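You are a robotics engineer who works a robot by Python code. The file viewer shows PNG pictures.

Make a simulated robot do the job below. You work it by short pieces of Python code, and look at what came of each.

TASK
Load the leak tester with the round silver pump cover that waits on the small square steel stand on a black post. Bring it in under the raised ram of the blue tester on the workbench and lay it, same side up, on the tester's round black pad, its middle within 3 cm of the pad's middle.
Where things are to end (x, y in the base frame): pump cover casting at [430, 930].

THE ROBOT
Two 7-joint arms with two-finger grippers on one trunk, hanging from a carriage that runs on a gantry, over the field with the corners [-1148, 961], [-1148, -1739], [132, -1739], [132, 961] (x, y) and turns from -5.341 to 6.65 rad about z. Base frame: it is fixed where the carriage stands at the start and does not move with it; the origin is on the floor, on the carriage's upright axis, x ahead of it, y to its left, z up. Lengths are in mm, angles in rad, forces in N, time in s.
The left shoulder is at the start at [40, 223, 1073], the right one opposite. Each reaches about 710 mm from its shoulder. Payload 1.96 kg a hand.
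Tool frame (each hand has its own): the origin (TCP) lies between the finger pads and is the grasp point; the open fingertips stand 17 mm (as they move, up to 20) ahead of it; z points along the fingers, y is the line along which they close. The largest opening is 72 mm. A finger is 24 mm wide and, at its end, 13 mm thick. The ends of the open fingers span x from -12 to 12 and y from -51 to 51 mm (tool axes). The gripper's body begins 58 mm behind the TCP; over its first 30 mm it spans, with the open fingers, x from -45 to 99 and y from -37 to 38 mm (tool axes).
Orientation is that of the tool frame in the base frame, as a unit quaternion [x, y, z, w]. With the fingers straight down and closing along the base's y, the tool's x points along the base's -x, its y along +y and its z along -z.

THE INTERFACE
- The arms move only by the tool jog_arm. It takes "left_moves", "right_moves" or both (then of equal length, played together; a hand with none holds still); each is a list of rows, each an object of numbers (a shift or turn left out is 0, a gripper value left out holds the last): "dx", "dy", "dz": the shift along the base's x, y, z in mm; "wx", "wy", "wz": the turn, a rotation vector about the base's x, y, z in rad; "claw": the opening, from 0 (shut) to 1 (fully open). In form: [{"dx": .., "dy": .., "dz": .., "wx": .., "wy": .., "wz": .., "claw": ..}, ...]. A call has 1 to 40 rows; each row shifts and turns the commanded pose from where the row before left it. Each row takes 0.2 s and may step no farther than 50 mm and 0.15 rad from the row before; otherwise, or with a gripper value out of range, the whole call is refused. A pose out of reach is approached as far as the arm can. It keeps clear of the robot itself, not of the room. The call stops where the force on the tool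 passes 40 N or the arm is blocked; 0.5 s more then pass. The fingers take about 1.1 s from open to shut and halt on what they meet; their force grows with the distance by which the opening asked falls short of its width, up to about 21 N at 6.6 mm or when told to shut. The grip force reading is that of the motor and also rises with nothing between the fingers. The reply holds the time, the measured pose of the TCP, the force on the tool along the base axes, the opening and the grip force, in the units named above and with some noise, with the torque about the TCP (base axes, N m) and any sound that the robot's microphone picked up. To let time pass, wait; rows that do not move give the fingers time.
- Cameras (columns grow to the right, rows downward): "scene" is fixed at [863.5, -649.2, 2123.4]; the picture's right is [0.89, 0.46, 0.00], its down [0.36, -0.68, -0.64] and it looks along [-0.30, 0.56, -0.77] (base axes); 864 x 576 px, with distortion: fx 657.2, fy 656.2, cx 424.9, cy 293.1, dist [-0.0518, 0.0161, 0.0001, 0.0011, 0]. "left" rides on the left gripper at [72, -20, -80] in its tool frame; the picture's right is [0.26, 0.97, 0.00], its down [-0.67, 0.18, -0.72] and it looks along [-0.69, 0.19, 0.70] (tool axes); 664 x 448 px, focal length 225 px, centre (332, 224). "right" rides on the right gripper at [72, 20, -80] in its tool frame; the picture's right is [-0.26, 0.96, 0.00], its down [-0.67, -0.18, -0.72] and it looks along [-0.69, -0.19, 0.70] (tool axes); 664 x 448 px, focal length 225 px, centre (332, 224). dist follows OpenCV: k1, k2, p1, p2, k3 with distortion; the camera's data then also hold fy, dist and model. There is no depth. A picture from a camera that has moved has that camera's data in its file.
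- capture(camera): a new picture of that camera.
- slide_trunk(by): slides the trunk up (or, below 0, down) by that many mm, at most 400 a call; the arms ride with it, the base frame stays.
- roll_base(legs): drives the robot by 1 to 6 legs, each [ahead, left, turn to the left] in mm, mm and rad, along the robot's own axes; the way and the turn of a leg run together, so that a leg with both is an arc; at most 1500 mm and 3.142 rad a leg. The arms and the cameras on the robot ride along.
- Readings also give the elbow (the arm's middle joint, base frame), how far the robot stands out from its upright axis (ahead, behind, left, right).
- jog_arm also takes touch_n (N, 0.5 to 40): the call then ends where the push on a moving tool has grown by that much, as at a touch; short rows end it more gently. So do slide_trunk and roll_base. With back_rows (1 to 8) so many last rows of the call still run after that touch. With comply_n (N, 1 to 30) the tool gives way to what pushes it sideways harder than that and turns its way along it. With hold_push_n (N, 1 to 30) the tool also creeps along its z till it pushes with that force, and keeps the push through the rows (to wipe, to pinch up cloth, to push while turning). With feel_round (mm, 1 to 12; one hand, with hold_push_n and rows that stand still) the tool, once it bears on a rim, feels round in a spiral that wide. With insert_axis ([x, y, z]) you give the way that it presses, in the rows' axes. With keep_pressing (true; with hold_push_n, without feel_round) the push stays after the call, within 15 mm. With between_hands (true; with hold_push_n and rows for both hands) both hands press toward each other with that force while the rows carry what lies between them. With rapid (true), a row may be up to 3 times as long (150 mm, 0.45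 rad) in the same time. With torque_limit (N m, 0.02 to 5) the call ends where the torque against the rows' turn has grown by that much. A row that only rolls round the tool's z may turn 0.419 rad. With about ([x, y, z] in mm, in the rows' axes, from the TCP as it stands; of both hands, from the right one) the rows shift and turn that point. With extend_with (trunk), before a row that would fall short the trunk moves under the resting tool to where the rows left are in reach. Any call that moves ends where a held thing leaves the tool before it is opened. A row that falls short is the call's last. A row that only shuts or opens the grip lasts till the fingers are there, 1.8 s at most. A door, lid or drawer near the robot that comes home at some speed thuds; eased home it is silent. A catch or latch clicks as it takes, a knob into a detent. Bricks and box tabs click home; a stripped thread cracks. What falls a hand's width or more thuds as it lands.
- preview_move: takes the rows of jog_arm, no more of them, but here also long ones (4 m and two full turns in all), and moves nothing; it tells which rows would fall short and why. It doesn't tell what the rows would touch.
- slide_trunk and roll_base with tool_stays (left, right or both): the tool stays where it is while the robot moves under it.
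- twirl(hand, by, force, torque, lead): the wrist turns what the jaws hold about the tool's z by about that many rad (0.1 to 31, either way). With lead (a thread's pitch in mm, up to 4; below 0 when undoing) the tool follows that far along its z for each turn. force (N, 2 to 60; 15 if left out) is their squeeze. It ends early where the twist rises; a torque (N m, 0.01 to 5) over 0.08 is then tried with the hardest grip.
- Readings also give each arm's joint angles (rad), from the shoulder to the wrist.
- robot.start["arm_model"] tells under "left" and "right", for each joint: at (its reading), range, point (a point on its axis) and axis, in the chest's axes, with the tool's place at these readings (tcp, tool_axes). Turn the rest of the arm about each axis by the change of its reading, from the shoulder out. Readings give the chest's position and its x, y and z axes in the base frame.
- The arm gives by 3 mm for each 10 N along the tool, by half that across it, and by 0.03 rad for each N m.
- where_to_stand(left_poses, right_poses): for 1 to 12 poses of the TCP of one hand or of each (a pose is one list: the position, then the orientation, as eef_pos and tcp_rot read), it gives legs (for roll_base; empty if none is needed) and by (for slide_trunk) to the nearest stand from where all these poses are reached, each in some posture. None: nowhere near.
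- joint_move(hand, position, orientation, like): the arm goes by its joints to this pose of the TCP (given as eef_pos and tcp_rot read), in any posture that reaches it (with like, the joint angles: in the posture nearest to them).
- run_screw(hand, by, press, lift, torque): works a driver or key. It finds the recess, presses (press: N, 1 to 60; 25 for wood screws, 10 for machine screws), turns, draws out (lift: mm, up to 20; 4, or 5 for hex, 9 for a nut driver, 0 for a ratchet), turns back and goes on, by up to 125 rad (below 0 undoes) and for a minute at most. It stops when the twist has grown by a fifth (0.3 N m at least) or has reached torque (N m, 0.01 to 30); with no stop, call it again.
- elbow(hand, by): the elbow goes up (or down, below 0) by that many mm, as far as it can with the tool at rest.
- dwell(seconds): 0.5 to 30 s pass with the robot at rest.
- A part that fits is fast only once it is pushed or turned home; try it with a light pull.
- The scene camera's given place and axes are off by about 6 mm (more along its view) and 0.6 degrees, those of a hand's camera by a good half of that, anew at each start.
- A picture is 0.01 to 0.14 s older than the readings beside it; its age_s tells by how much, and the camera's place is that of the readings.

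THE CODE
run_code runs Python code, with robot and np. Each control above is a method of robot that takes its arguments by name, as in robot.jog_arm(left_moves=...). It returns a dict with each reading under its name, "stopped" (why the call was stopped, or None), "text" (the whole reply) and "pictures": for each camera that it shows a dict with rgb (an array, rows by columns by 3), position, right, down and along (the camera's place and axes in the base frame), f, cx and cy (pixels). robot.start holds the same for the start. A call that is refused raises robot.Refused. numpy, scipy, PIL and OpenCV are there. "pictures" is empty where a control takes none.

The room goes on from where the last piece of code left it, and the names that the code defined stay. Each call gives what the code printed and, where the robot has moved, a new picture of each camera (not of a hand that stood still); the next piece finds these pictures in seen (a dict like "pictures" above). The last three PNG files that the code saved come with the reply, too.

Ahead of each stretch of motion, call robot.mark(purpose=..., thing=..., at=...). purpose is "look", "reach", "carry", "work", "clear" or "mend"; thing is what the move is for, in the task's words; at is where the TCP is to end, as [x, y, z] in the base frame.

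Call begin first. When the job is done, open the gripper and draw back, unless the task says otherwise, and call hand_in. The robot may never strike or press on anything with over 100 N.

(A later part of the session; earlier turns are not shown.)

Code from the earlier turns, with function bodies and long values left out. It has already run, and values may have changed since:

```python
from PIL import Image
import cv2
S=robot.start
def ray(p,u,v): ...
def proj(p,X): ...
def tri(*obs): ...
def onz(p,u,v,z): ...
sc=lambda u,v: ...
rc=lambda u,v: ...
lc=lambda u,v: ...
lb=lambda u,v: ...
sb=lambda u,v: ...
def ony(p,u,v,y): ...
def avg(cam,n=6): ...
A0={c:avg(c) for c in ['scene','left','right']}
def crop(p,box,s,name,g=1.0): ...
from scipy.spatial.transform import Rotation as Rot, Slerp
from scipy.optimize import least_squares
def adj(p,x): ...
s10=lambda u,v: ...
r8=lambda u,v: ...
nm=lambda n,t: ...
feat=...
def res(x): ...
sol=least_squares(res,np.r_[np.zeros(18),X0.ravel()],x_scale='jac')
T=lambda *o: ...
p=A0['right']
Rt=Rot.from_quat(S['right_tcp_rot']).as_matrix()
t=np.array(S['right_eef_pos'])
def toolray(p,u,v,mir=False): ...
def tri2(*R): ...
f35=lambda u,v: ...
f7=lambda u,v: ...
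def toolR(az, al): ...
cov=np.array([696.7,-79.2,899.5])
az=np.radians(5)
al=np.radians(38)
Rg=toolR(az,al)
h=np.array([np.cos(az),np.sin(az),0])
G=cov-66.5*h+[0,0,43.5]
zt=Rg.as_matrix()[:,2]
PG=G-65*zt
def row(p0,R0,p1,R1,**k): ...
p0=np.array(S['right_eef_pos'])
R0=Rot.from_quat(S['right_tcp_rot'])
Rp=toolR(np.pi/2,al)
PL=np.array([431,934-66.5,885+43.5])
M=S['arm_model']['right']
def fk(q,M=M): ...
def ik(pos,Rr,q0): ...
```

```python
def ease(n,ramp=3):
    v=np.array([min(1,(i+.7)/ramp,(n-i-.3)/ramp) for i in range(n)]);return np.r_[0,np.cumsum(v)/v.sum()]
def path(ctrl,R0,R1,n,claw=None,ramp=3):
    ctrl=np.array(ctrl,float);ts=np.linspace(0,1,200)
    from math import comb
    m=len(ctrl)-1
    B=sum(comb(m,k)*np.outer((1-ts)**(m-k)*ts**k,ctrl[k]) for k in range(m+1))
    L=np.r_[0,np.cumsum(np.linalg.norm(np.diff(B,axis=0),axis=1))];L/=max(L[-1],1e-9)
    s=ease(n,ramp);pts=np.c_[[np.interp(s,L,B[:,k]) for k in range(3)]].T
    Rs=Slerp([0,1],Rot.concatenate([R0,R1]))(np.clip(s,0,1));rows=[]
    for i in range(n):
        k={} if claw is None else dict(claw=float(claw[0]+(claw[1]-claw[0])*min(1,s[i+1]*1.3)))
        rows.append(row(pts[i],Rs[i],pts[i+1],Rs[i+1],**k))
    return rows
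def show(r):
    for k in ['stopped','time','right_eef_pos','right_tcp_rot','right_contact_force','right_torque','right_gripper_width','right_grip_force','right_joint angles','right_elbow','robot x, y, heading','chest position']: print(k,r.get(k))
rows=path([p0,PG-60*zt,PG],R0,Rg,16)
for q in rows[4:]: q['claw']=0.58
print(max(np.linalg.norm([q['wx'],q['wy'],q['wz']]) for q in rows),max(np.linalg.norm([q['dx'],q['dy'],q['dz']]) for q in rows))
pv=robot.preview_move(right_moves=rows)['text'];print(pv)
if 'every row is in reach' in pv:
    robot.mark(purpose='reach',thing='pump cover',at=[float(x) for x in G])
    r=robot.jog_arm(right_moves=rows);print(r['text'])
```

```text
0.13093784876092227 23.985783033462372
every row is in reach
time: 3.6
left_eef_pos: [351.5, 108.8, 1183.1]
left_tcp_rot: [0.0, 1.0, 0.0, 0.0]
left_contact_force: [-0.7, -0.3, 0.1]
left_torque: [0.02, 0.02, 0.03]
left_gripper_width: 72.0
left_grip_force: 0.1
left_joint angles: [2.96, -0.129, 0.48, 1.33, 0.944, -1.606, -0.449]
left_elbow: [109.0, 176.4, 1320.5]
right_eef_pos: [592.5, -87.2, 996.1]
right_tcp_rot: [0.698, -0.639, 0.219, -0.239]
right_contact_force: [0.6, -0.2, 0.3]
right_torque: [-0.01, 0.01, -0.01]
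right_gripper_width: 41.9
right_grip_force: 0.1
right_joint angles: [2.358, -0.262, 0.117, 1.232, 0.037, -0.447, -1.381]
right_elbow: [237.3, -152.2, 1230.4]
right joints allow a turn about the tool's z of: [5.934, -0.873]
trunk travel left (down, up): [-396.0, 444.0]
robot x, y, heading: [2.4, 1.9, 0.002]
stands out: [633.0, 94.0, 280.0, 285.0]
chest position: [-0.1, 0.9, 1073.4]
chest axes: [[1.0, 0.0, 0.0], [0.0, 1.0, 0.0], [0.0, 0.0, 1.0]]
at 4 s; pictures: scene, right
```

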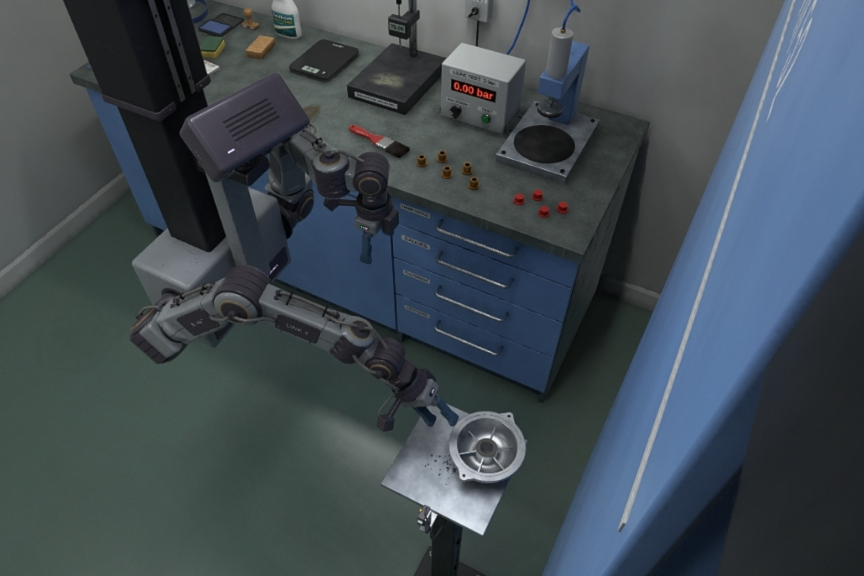

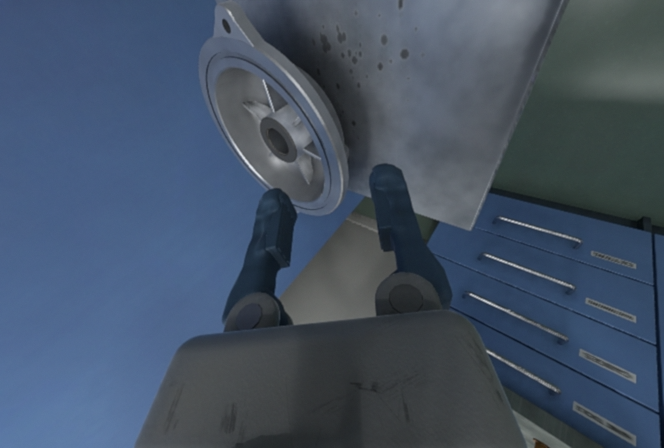

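```python
A1={c:avg(c) for c in ['scene','right']}
r1=r
# carry the mount correction in camera axes
def camR(p): return np.c_[p['right'],p['down'],p['along']]
xr=sol.x[12:18];mount=np.r_[camR(A0['right']).T@xr[:3],camR(A0['right']).T@xr[3:]]
def fixR(p,m=None):
    m=mount if m is None else m
    return adj(p,np.r_[camR(p)@m[:3],camR(p)@m[3:]])
def circ(c,rad,z,n=72):
    a=np.linspace(0,2*np.pi,n,endpoint=False);return np.c_[c[0]+rad*np.cos(a),c[1]+rad*np.sin(a),np.full(n,c[2]+z)]
def overlay(p,box,s,name,sets,g=.7):
    a=(255*(p['rgb']/255.)**g).astype(np.uint8)
    im=Image.fromarray(a).crop(box);im=np.array(im.resize((int(im.width*s),int(im.height*s)),Image.LANCZOS))
    for X,col in sets:
        for u,v in proj(p,X): cv2.circle(im,(int((u+.5-box[0])*s),int((v+.5-box[1])*s)),2,col,-1)
    Image.fromarray(im).save(name)
overlay(fixR(A1['right']),(180,0,420,240),4,'a.png',[(circ(cov,75.5,48),(255,0,0)),(circ(cov,58.5,48),(255,0,0)),(circ(cov,75.5,40),(255,255,0)),(circ(cov,20.5,36),(0,255,0))])
crop(A1['right'],(180,0,420,240),4,'b.png',.6)
crop(A1['scene'],(360,340,540,500),5,'c.png',.7)
```

```text
at 4 s; pictures: a.png, b.png, c.png
```

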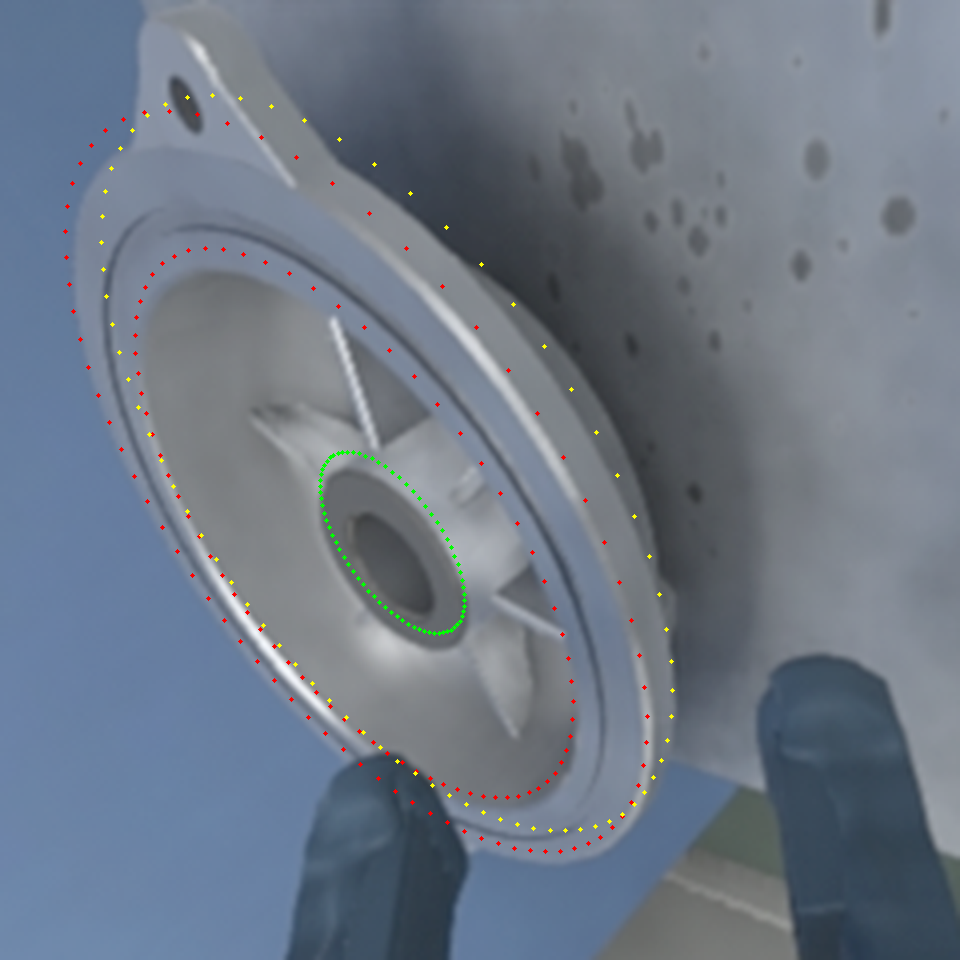

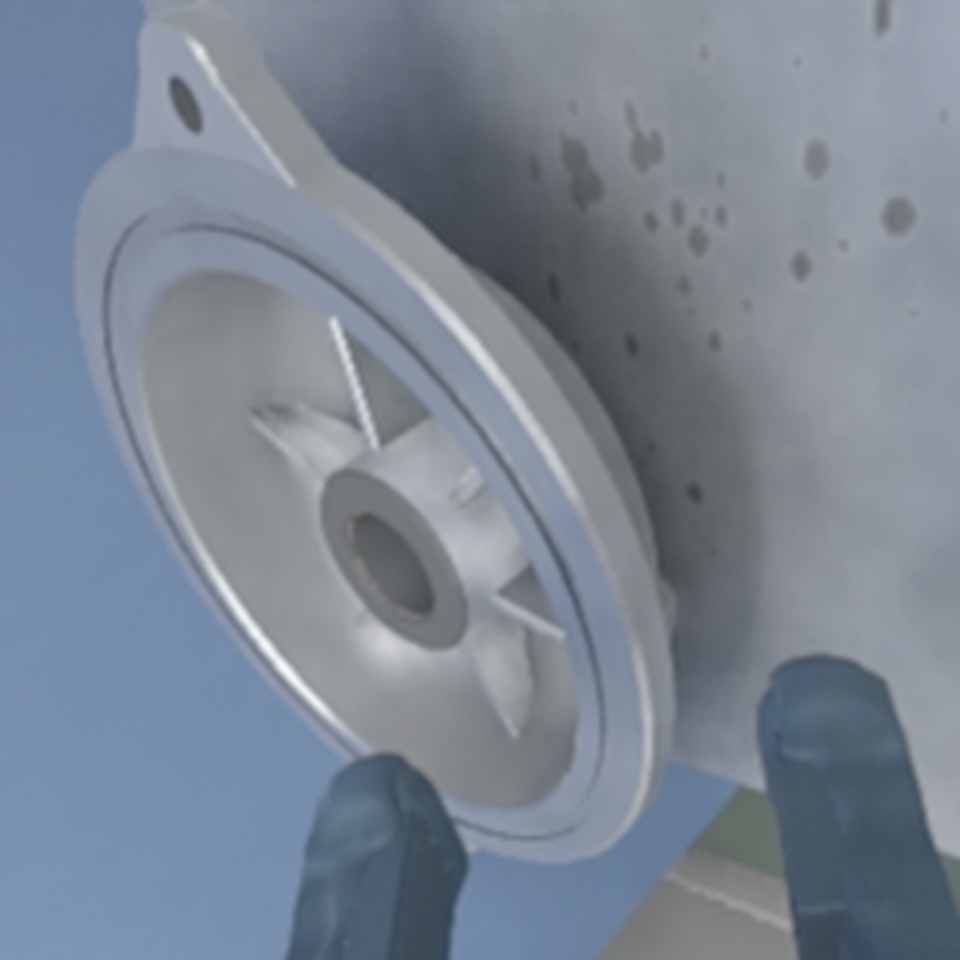

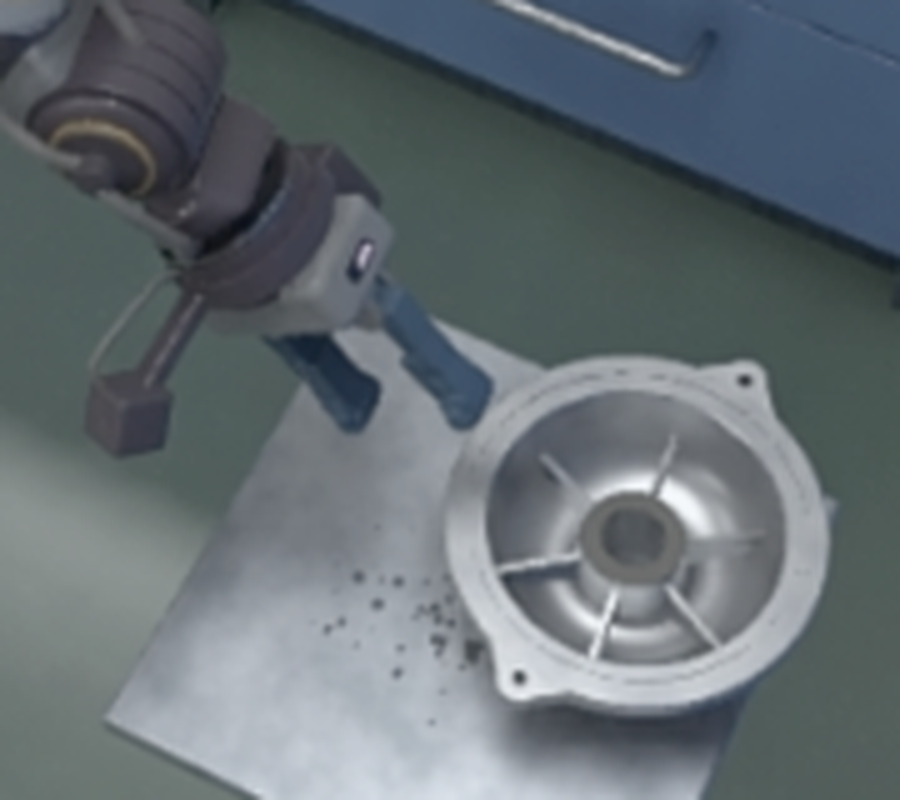

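```python
r4=lambda u,v:('r1',180+u/4-.5,v/4-.5)
feat['ear1'].append(r4(186,104));feat['hub'].append(r4(392,563));feat['c2'].append(('r1',472,230))
names=list(feat)
edge_out={'r1':[r4(*q)[1:] for q in [(76,260),(90,185),(150,146),(230,155),(83,340),(130,470),(200,600),(290,715),(560,863),(500,856)]],
 'scene':[s10(*q)[1:] for q in [(92,420),(860,450),(460,92),(480,791),(175,195),(800,280),(770,675),(130,570)]]}
edge_in={'r1':[r4(*q)[1:] for q in [(144,335),(205,271),(300,299),(400,382),(500,505),(560,620),(578,720)]],
 'scene':[s10(*q)[1:] for q in [(172,420),(772,450),(460,160),(480,714),(250,245),(700,615),(700,265),(250,610)]]}
def camsof(x):
    Cc={'scene':adj(A0['scene'],x[:6]),'left':adj(A0['left'],x[6:12]),'right':fixR(A0['right'],x[12:18]),'r1':fixR(A1['right'],x[12:18])}
    return Cc
def onzf(p,u,v,z):
    o,d=ray(p,u,v);return o+d*(z-o[2])/d[2]
def res(x):
    Cc=camsof(x);X=dict(zip(names,x[20:].reshape(-1,3)));r=[]
    for n in names:
        for c,u,v in feat[n]: r+=list((proj(Cc[c],X[n])[0]-[u,v])/0.5)
    r+=list(x[0:3]/6)+list(x[3:6]/.007)+list(x[6:9]/2.5)+list(x[9:12]/.004)+list(x[12:15]/2.5)+list(x[15:18]/.004)
    r+=[(X['c1'][2]-X['c2'][2])/.5,(X['c1'][2]-X['c3'][2])/.5,(X['ear1'][2]-X['ear2'][2])/.5]
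    r+=[(X['cap0'][2]-X['cap%d'%i][2])/.5 for i in (1,2,3)]
    for E,rad in ((edge_out,x[18]),(edge_in,x[19])):
        for c,L in E.items():
            for u,v in L: r.append((np.linalg.norm(onzf(Cc[c],u,v,X['ear1'][2])[:2]-X['hub'][:2])-rad)/1.0)
    return np.array(r)
sol2=least_squares(res,np.r_[sol.x[:12],mount,75,58,sol.x[18:]],x_scale='jac',diff_step=None)
print(sol2.x[:20].round(4).tolist(),sol2.cost)
X2=dict(zip(names,sol2.x[20:].reshape(-1,3)))
for n in names: print(n,X2[n].round(1))
C=camsof(sol2.x);mount=sol2.x[12:18]
cov=np.r_[X2['hub'][:2],X2['c1'][2]];H=X2['ear1'][2]-cov[2];ro,ri=sol2.x[18:20];print(cov,H)
overlay(C['r1'],(180,0,420,240),4,'a.png',[(circ(cov,ro,H),(255,0,0)),(circ(cov,ri,H),(255,0,0)),(circ(cov,ro,H-8),(255,255,0)),(circ(cov,58,18),(0,255,255)),(circ(cov,20.5,X2['hub'][2]-cov[2]),(0,255,0))])
```

```text
[-0.2768, 1.2478, -2.9417, -0.0029, 0.0017, 0.0042, -1.593, -0.7344, 1.9308, -0.0011, -0.0021, -0.0039, 1.1823, -1.3595, 1.0036, 0.005, 0.0054, -0.0015, 74.2855, 58.3324] 23.653950901132077
ear1 [ 681.  -155.9  949.2]
ear2 [ 7.062e+02 -5.000e-01  9.492e+02]
hub [693.8 -78.  937. ]
c1 [ 538.1 -226.   901. ]
c2 [537.2  -8.1 901. ]
c3 [ 756.5 -225.7  901. ]
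pc [538.  819.7 887.3]
pb [520.8 832.6 891.2]
bb [ 673.4 1235.5  857.4]
cap0 [448.6 689.6 878.6]
cap1 [488.4 729.5 878.6]
cap2 [528.7 674.1 878.6]
cap3 [568.6 712.4 878.5]
[693.81313028 -77.96371472 900.99747652] 48.18484331227876
at 4 s; pictures: a.png
```

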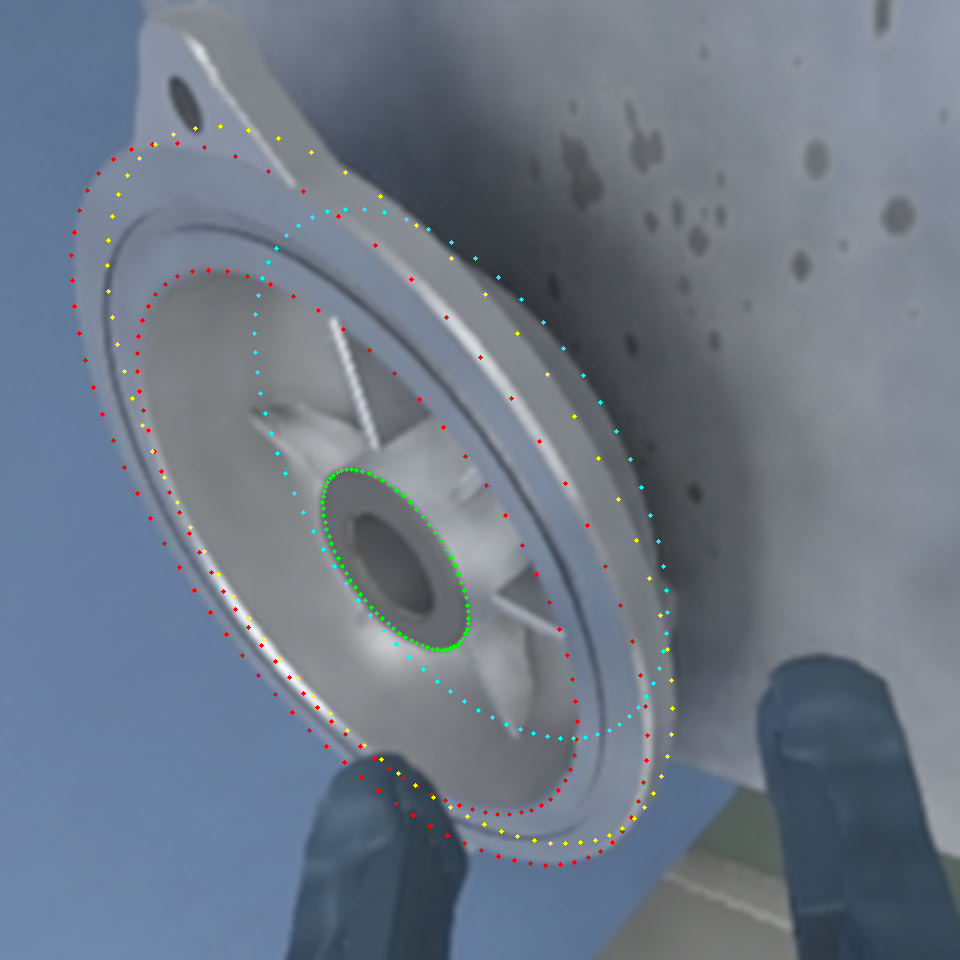

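```python
G=cov-65.2*h+[0,0,42.3]
cur=np.array(r['right_eef_pos']);Rc=Rot.from_quat(r['right_tcp_rot'])
rows=path([cur,G],Rg,Rg,7,ramp=2.5)
for q in rows:q['claw']=0.52
robot.mark(purpose='reach',thing='pump cover',at=[float(x) for x in G])
r=robot.jog_arm(right_moves=rows);print(G);show(r)
if r['stopped'] is None and np.linalg.norm(r['right_contact_force'])<4 and np.linalg.norm(np.array(r['right_eef_pos'])-G)<4:
    r=robot.jog_arm(right_moves=[dict(claw=0.0)]);show(r)
```

```text
[628.86123597 -83.64626915 943.29747652]
stopped None
time 5.4
right_eef_pos [629.3, -84.2, 939.5]
right_tcp_rot [0.698, -0.639, 0.22, -0.238]
right_contact_force [-0.2, 0.7, 0.3]
right_torque [0.02, -0.04, 0.03]
right_gripper_width 36.3
right_grip_force 0.1
right_joint angles [2.089, -0.278, 0.056, 0.96, 0.049, -0.461, -1.396]
right_elbow [268.5, -152.1, 1173.2]
robot x, y, heading [2.4, 1.9, 0.002]
chest position [-0.1, 1.0, 1073.4]
stopped None
time 6.3
right_eef_pos [629.7, -84.4, 939.9]
right_tcp_rot [0.698, -0.639, 0.219, -0.236]
right_contact_force [1.8, -0.4, 1.2]
right_torque [-0.11, 0.25, -0.01]
right_gripper_width 9.1
right_grip_force 21.0
right_joint angles [2.086, -0.278, 0.054, 0.953, 0.051, -0.469, -1.398]
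right_elbow [272.6, -150.1, 1173.2]
robot x, y, heading [2.4, 1.9, 0.002]
chest position [-0.0, 1.0, 1073.4]
at 6 s; pictures: scene, right
```

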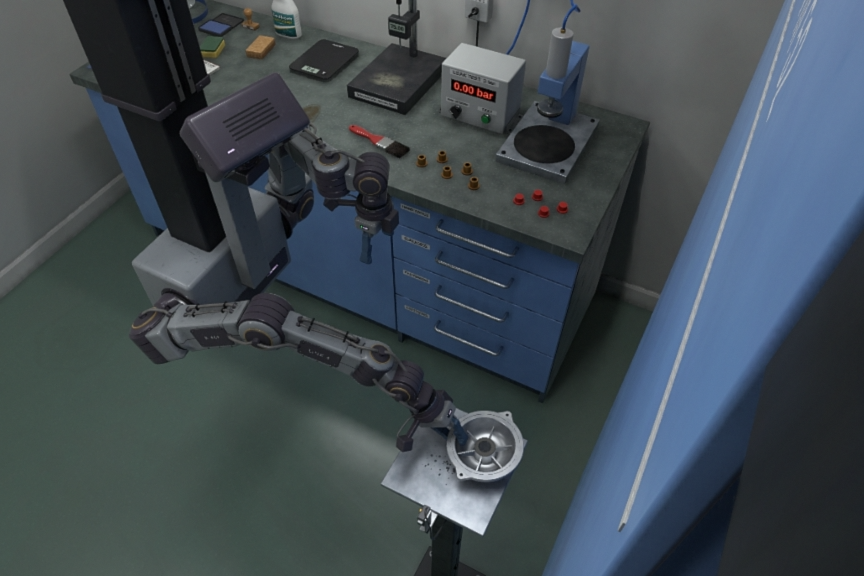

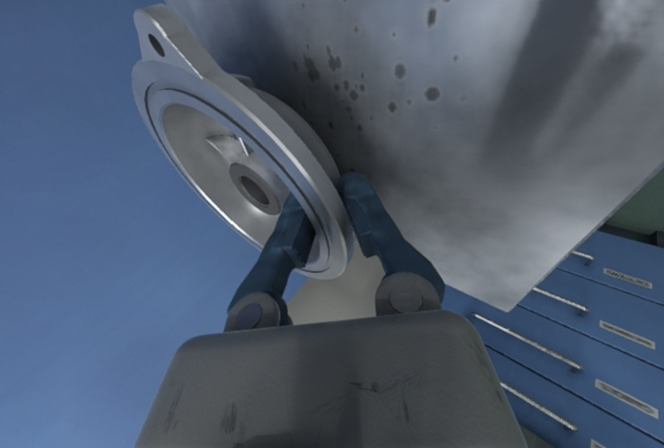

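```python
A2={c:avg(c) for c in ['scene','right']};r2=r
overlay(fixR(A2['right']),(110,0,450,320),3,'a.png',[(circ(cov,ro,H),(255,0,0)),(circ(cov,ri,H),(255,0,0)),(circ(cov,20.5,36),(0,255,0))])
crop(A2['right'],(110,0,450,320),3,'b.png',.6)
crop(A2['scene'],(440,402,535,492),10,'c.png',.8)
```

```text
at 6 s; pictures: a.png, b.png, c.png
```

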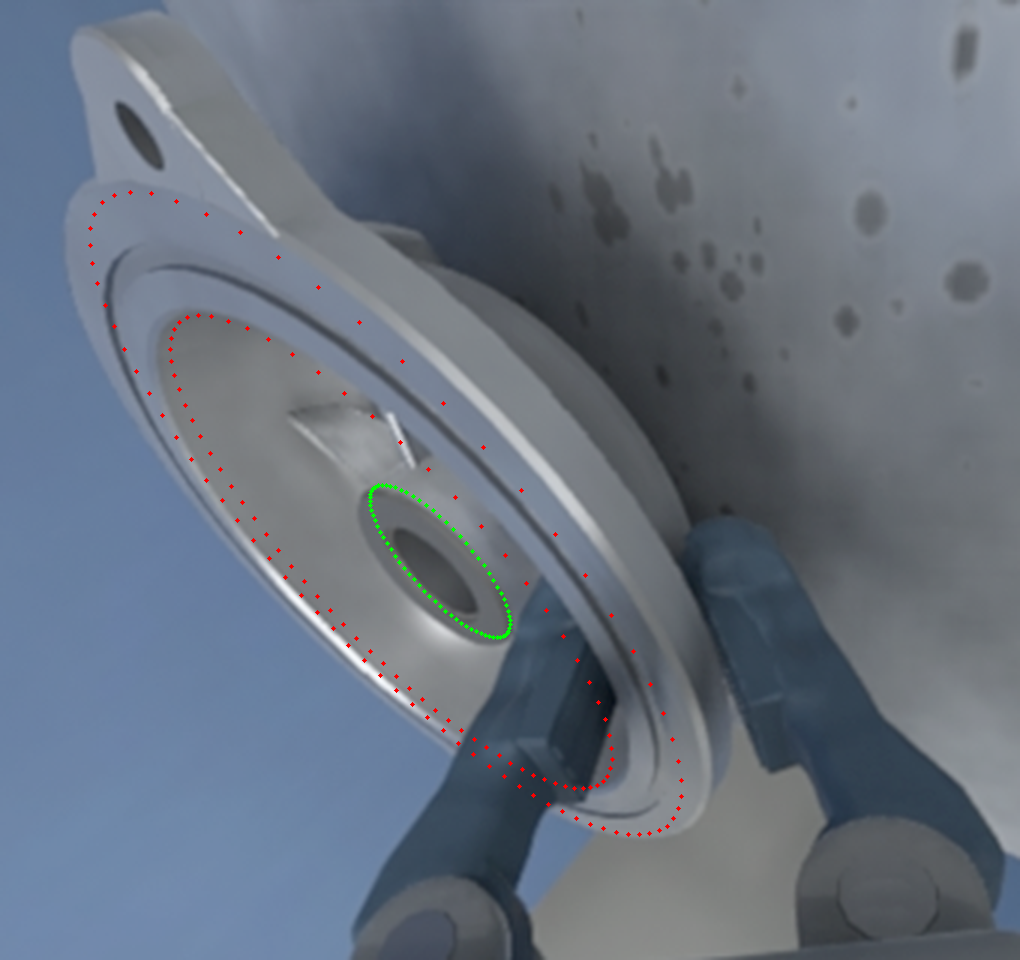

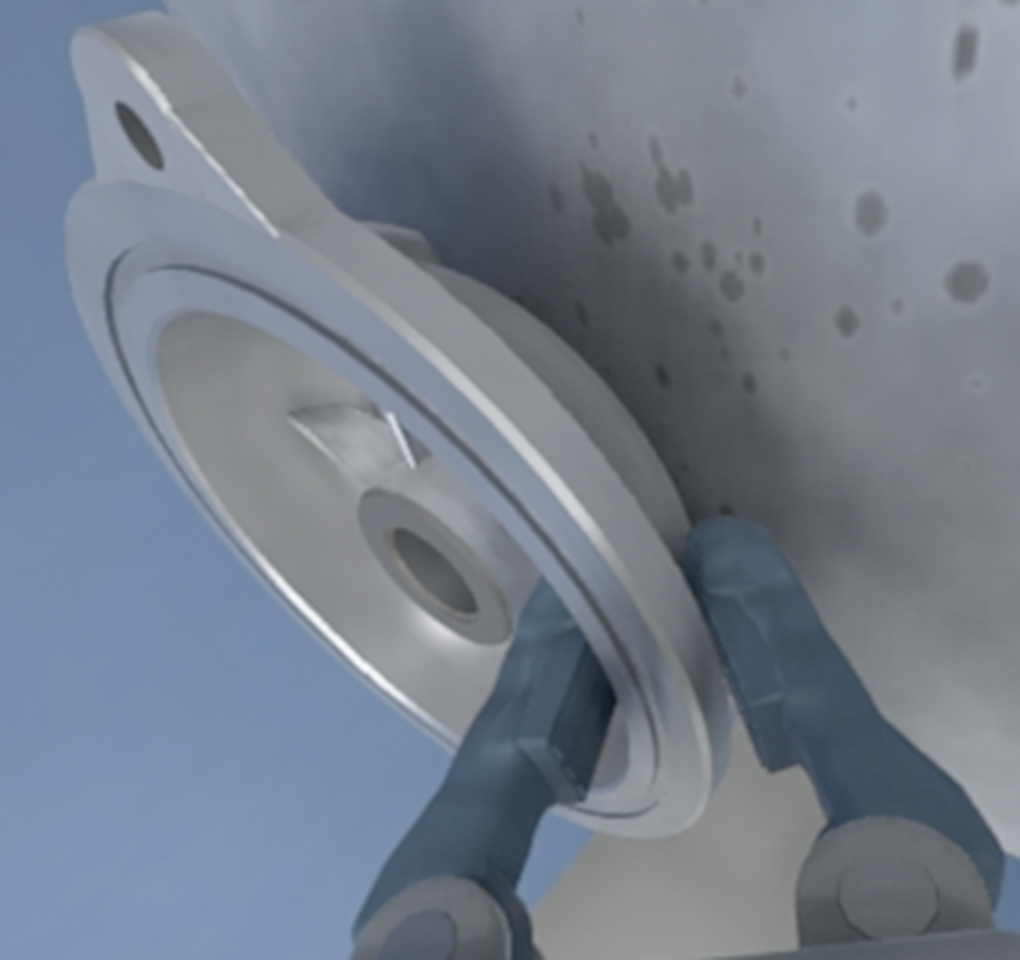

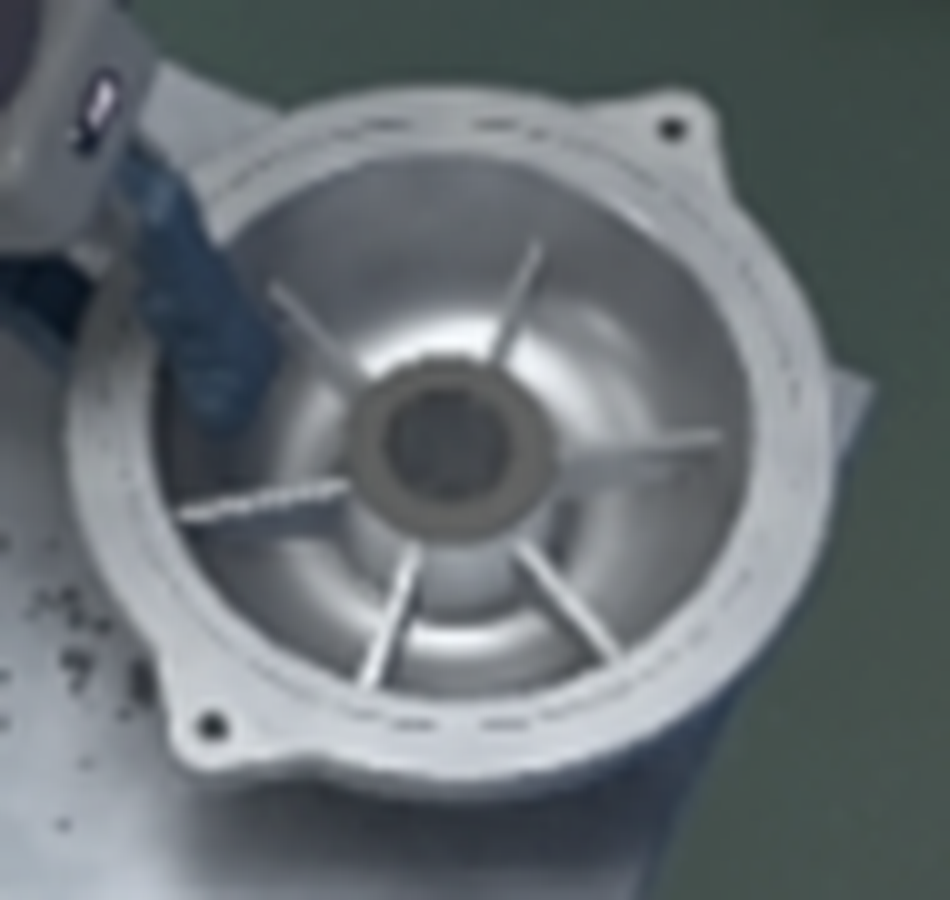

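```python
print('sensor',T(('right',388.5,208.5),('left',96.5,200),('scene',420,509.5)))
cur=np.array(r['right_eef_pos']);U=cur+[-12,0,65]
robot.mark(purpose='carry',thing='pump cover',at=[float(x) for x in U])
r=robot.jog_arm(right_moves=path([cur,cur+[0,0,40],U],Rg,Rg,6,ramp=2.5));show(r)
A3={c:avg(c) for c in ['scene','right']};r3=r
crop(A3['right'],(110,0,450,320),3,'b.png',.6)
crop(A3['scene'],(430,385,525,475),10,'c.png',.8)
```

```text
sensor (array([ 640.8, -254.4,  950.5]), [0.7, 0.2, 0.5])
stopped None
time 8.1
right_eef_pos [614.6, -84.7, 1006.3]
right_tcp_rot [0.696, -0.639, 0.222, -0.241]
right_contact_force [-0.9, -0.6, -3.4]
right_torque [-0.01, -0.1, -0.05]
right_gripper_width 10.0
right_grip_force 21.0
right_joint angles [2.271, -0.267, 0.079, 1.045, 0.023, -0.545, -1.382]
right_elbow [248.3, -153.0, 1210.9]
robot x, y, heading [2.4, 1.9, 0.002]
chest position [-0.5, 1.0, 1073.4]
at 8 s; pictures: scene, right, b.png, c.png
```

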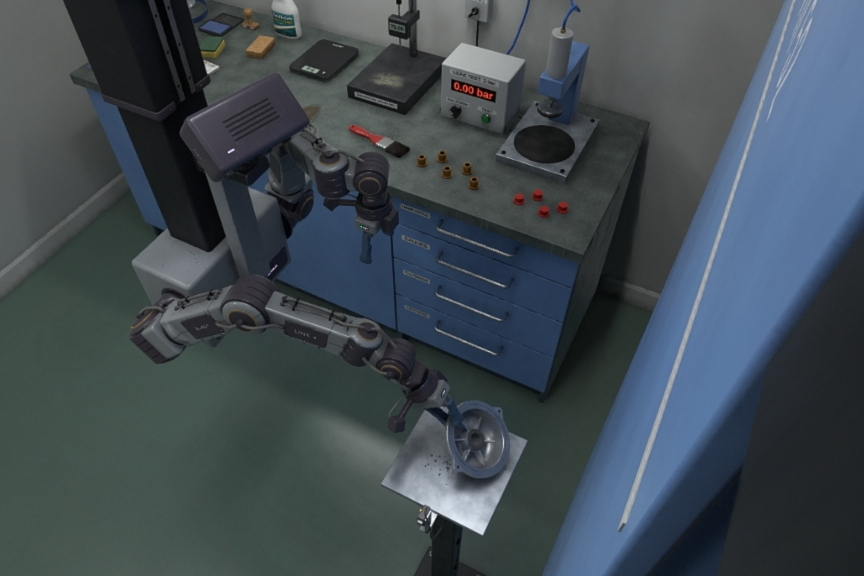

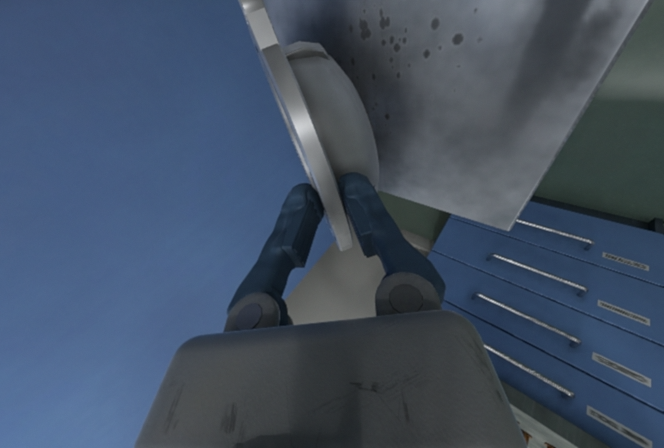

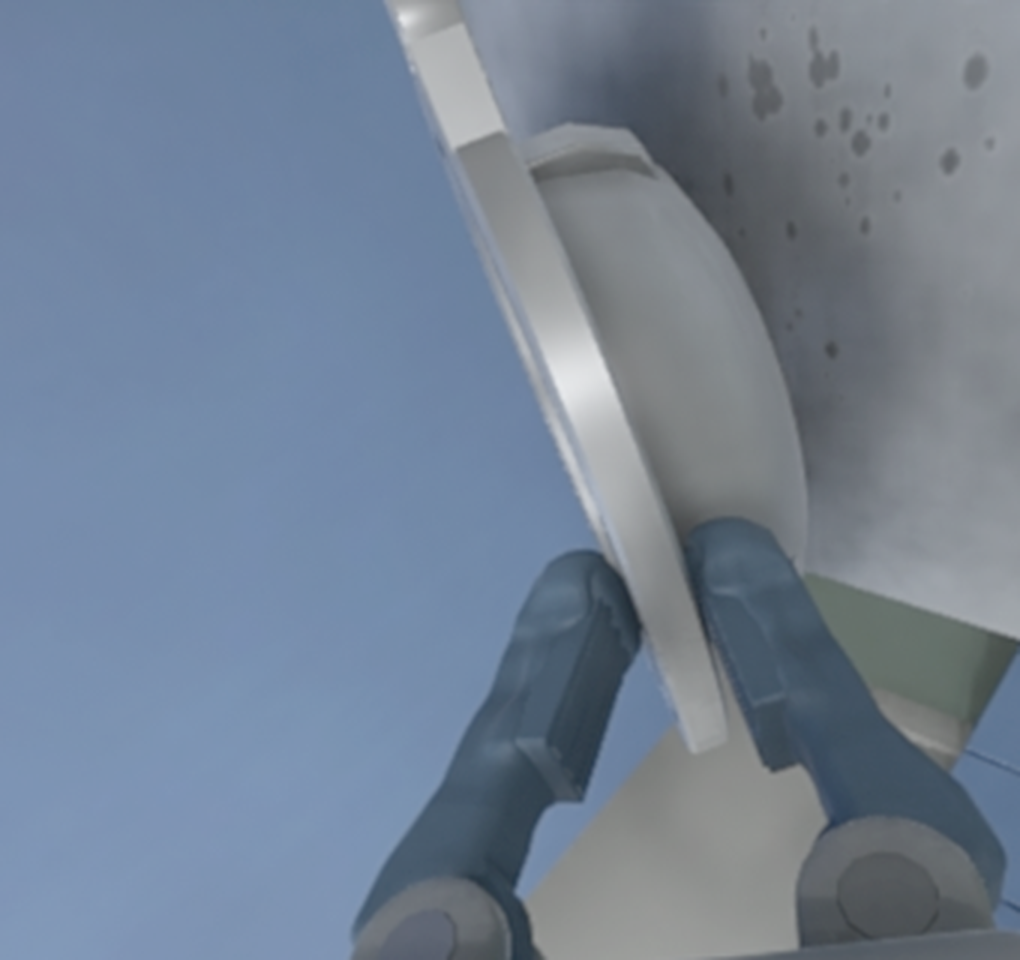

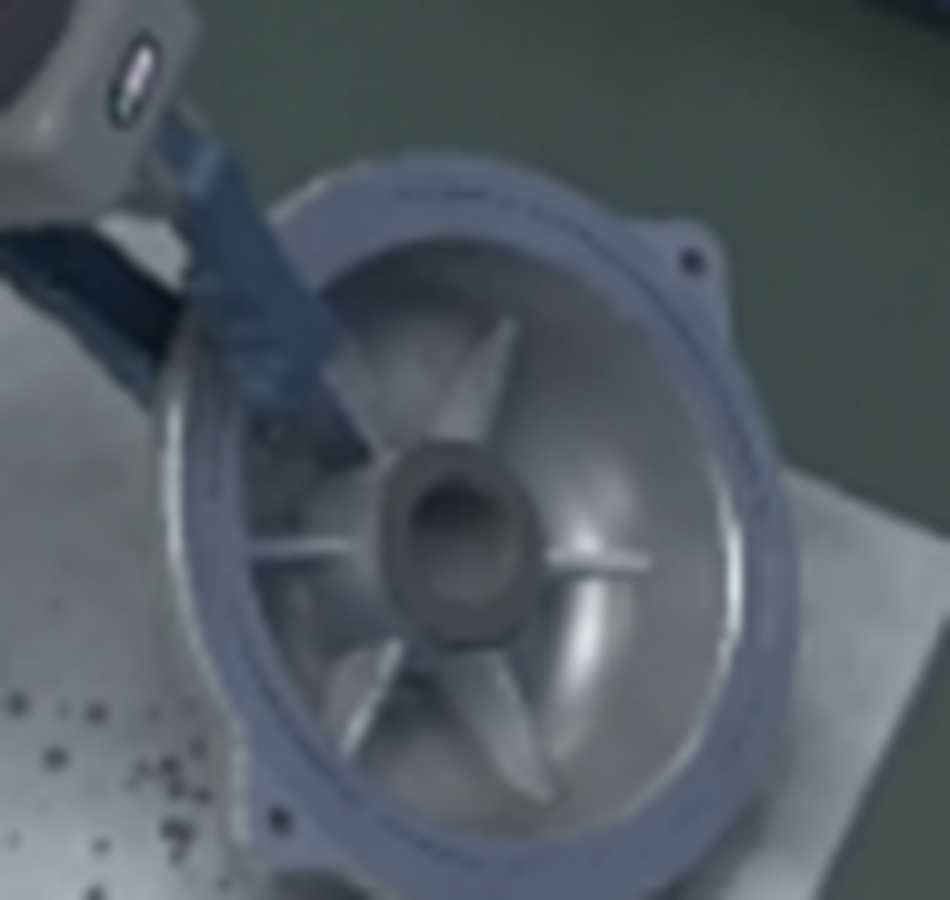

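```python
ea=np.arctan2(*(X2['ear2']-X2['ear1'])[[1,0]]);er=np.linalg.norm(X2['ear2']-X2['ear1'])/2
mp={'ear1':np.array([-er*np.cos(ea),-er*np.sin(ea),H]),'ear2':np.array([er*np.cos(ea),er*np.sin(ea),H]),'hub':np.array([0,0,36.])}
def fitcover(pts,edges,x0):
    def f(x):
        R=Rot.from_rotvec(x[3:]);r=[]
        for p,n,u,v in pts: r+=list(proj(p,x[:3]+R.apply(mp[n]))[0]-[u,v])
        for p,rad,z,L in edges:
            Q=proj(p,x[:3]+R.apply(circ([0,0,0],rad,z,360)));Q2=np.roll(Q,-1,0);D=Q2-Q
            for q in L:
                tt=np.clip(((q-Q)*D).sum(1)/(D*D).sum(1),0,1);r.append(.5*np.linalg.norm(Q+tt[:,None]*D-q,axis=1).min())
        return np.array(r)
    s=least_squares(f,x0,x_scale=[1,1,1,.01,.01,.01]);return s.x,s.cost
c3=lambda u,v:np.array([110+u/3-.5,v/3-.5])
Sc=C['scene']
p2=fixR(A2['right']);p3=fixR(A3['right'])
x2,c=fitcover([(Sc,'ear1',*s10(212,726)[1:]),(Sc,'ear2',*s10(672,129)[1:]),(Sc,'hub',*s10(448,446)[1:]),(p2,'ear1',*c3(140,136)),(p2,'hub',*c3(433,571))],
  [(p2,ro,H,[c3(*q) for q in [(66,240),(130,179),(140,440),(300,630),(650,837),(710,770)]]),(p2,ri,H,[c3(*q) for q in [(200,311),(400,440),(540,580)]])],np.r_[cov,0,0,0])
print('closed',x2[:3].round(1),np.degrees(x2[3:]).round(1),c)
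s3=lambda u,v:(430+u/10-.5,385+v/10-.5)
x3,c=fitcover([(Sc,'ear1',*s3(279,820)),(Sc,'ear2',*s3(693,261)),(Sc,'hub',*s3(458,541))],
  [(p3,ro,H,[c3(*q) for q in [(456,152),(550,380),(620,560),(690,750)]]),(p3,ro,H-8,[c3(*q) for q in [(506,132),(600,360),(680,560),(725,735)]])],np.r_[cov+[-40,0,20],0,.65,0])
print('lifted',x3[:3].round(1),np.degrees(x3[3:]).round(1),c)
R3=Rot.from_rotvec(x3[3:])
for rad,z in [(ro,40),(ro,48),(57,18),(50,6),(40,0)]:
    Q=x3[:3]+R3.apply(circ([0,0,0],rad,z));print(rad,z,Q[Q[:,2].argmin()].round(1),Q[Q[:,2].argmax()].round(1))
print('com',x3[:3]+R3.apply([0,0,27]))
overlay(p3,(110,0,450,320),3,'a.png',[(x3[:3]+R3.apply(circ([0,0,0],a,b)),col) for a,b,col in [(ro,48,(255,0,0)),(ro,40,(255,255,0)),(61,39,(0,255,0)),(57,18,(0,255,255)),(50,6,(255,0,255)),(40,0,(0,0,255))]])
```

```text
closed [692.6 -79.7 904.3] [ 0.6 -3.5 -0.8] 3.7238501086230755
lifted [647.4 -79.6 920.8] [-3.2 36.4  0.6] 1.1139486766007984
74.28545166548044 40 [730.5 -71.5 908.7] [611.8 -83.2 997.2]
74.28545166548044 48 [735.2 -71.  915.1] [ 616.5  -82.7 1003.6]
57 18 [703.6 -74.1 901.3] [612.5 -83.1 969.2]
50 6 [690.9 -75.3 895.8] [611.  -83.2 955.4]
40 0 [679.4 -76.4 897. ] [615.4 -82.7 944.7]
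com [663.41994601 -78.06595059 942.49589745]
at 8 s; pictures: a.png
```

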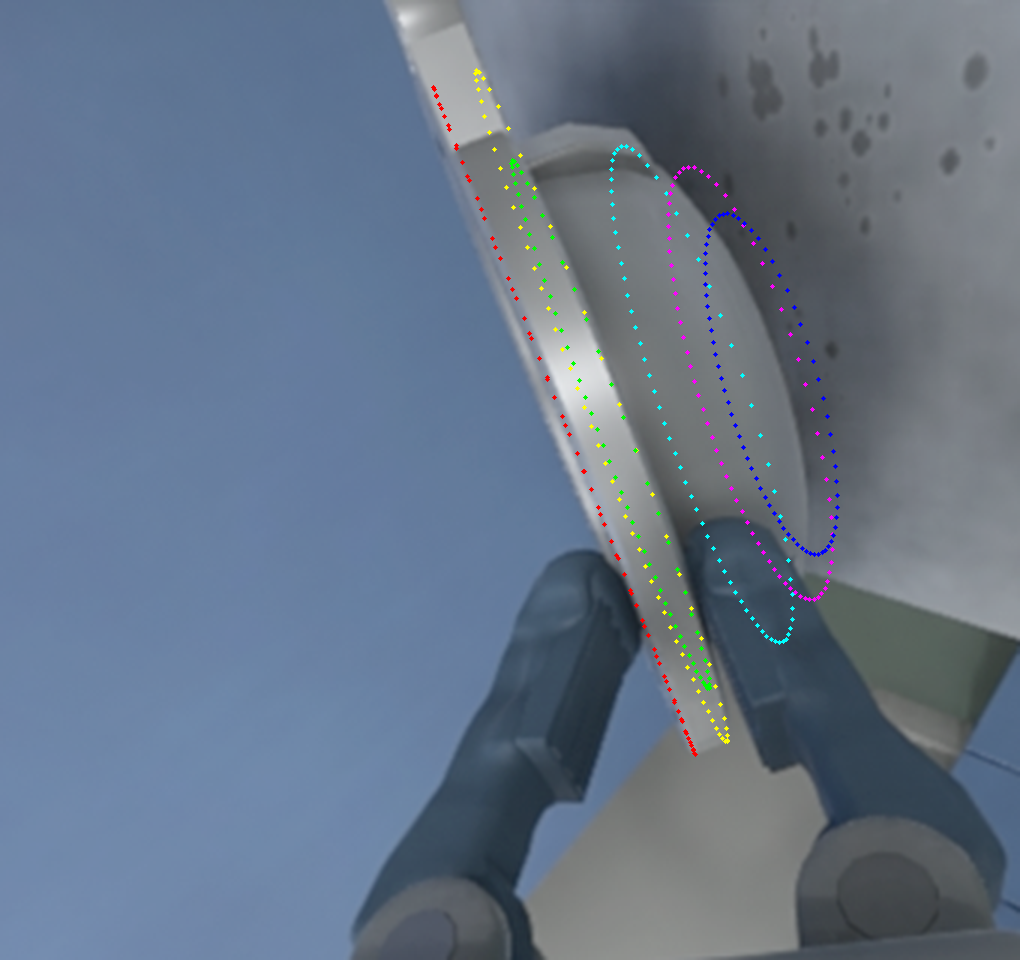

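```python
q=robot.capture(camera='right');print(q['text'])
r=robot.dwell(seconds=0.5);print(r['text'])
import importlib
for m in ['mujoco','shapely','matplotlib']: print(m,importlib.util.find_spec(m) is not None)
```

```text
taken
time: 8.6
left_eef_pos: [351.2, 108.9, 1183.0]
left_tcp_rot: [0.0, 1.0, 0.0, 0.0]
left_contact_force: [0.0, -0.7, -0.2]
left_mean force: [-0.18, 0.08, 0.2]
left_torque: [0.02, -0.01, 0.0]
left_gripper_width: 72.0
left_grip_force: 0.1
left_joint angles: [2.96, -0.129, 0.48, 1.33, 0.944, -1.606, -0.449]
left_elbow: [109.0, 176.4, 1320.5]
right_eef_pos: [614.4, -84.6, 1006.1]
right_tcp_rot: [0.696, -0.639, 0.222, -0.241]
right_contact_force: [-0.5, -1.4, -3.6]
right_mean force: [-0.53, -0.35, -3.76]
right_torque: [0.02, -0.08, -0.02]
right_gripper_width: 10.0
right_grip_force: 21.3
right_joint angles: [2.272, -0.269, 0.079, 1.047, 0.023, -0.543, -1.381]
right_elbow: [250.4, -149.6, 1214.1]
trunk travel left (down, up): [-396.0, 444.0]
robot x, y, heading: [2.4, 1.9, 0.002]
stands out: [641.0, 94.0, 280.0, 285.0]
chest position: [-0.5, 1.0, 1073.4]
chest axes: [[1.0, 0.0, -0.0003], [0.0, 1.0, 0.0], [0.0003, 0.0, 1.0]]
mujoco True
shapely False
matplotlib False
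at 9 s; pictures: scene
```

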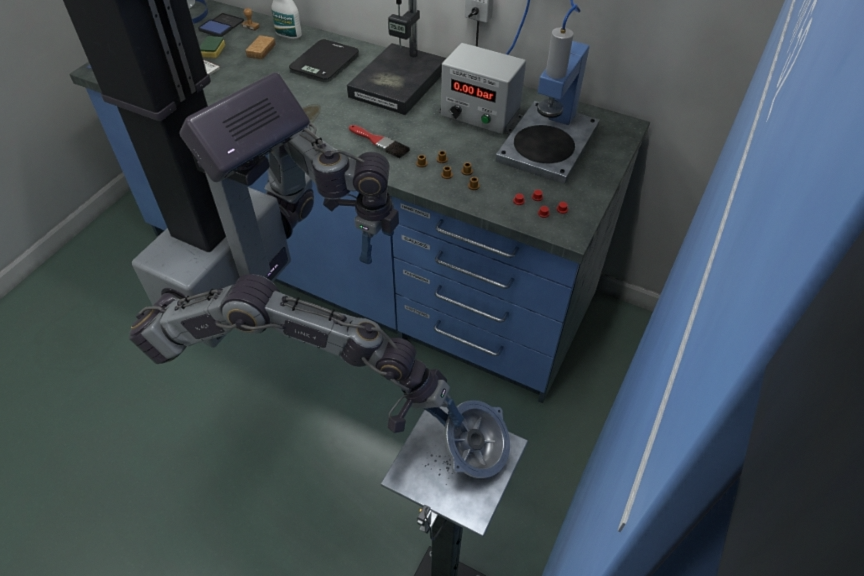

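```python
sil=[(640,160),(663,170),(700,213),(735,270),(765,330),(790,400),(803,460),(807,520),(805,565)]
for q in sil[1:]:
    o,d=ray(p3,*c3(*q));o=R3.inv().apply(o-x3[:3]);d=R3.inv().apply(d)
    print(q,[(z,round(float(np.linalg.norm((o+d*(z-o[2])/d[2])[:2])),1)) for z in (0,2,4,6,9,12,15,18,22,26)])
crop(A3['right'],(230,0,410,260),4,'a.png',.7)
crop(A3['scene'],(370,370,550,550),5,'b.png',.7)
# rib ends in 3D
s2=lambda u,v:s10(u,v)[1:]
for a,b in [((553,250),(510,320)),((730,448),(652,565))]:
    o,d=ray(Sc,*s2(*a));ra=(o-cov,d)
    o,d=ray(Sc,*s3(*b));rb=(R3.inv().apply(o-x3[:3]),R3.inv().apply(d))
    X=tri2(ra,rb);print('rib end',X,np.linalg.norm(X[:2]))
```

```text
(663, 170) [(0, 69.8), (2, 64.0), (4, 59.0), (6, 55.1), (9, 51.6), (12, 51.4), (15, 54.7), (18, 60.9), (22, 72.3), (26, 85.9)]
(700, 213) [(0, 45.5), (2, 43.0), (4, 41.8), (6, 42.1), (9, 45.1), (12, 50.8), (15, 58.4), (18, 67.1), (22, 80.0), (26, 93.8)]
(735, 270) [(0, 29.2), (2, 30.5), (4, 33.4), (6, 37.4), (9, 44.9), (12, 53.5), (15, 62.7), (18, 72.3), (22, 85.6), (26, 99.1)]
(765, 330) [(0, 21.1), (2, 26.2), (4, 31.9), (6, 37.9), (9, 47.3), (12, 56.8), (15, 66.5), (18, 76.3), (22, 89.4), (26, 102.6)]
(790, 400) [(0, 19.5), (2, 26.0), (4, 32.4), (6, 38.9), (9, 48.7), (12, 58.4), (15, 68.2), (18, 77.9), (22, 90.9), (26, 103.9)]
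(803, 460) [(0, 22.3), (2, 27.2), (4, 32.7), (6, 38.6), (9, 47.8), (12, 57.2), (15, 66.9), (18, 76.6), (22, 89.6), (26, 102.7)]
(807, 520) [(0, 30.9), (2, 31.7), (4, 34.1), (6, 37.7), (9, 44.8), (12, 53.1), (15, 62.2), (18, 71.8), (22, 85.0), (26, 98.5)]
(805, 565) [(0, 45.5), (2, 42.7), (4, 41.3), (6, 41.4), (9, 44.3), (12, 49.9), (15, 57.4), (18, 66.3), (22, 79.3), (26, 93.1)]
rib end [-5.3 54.9 24.1] 55.15523547225594
rib end [44.2 28.8 30.8] 52.75490498522389
at 9 s; pictures: a.png, b.png
```

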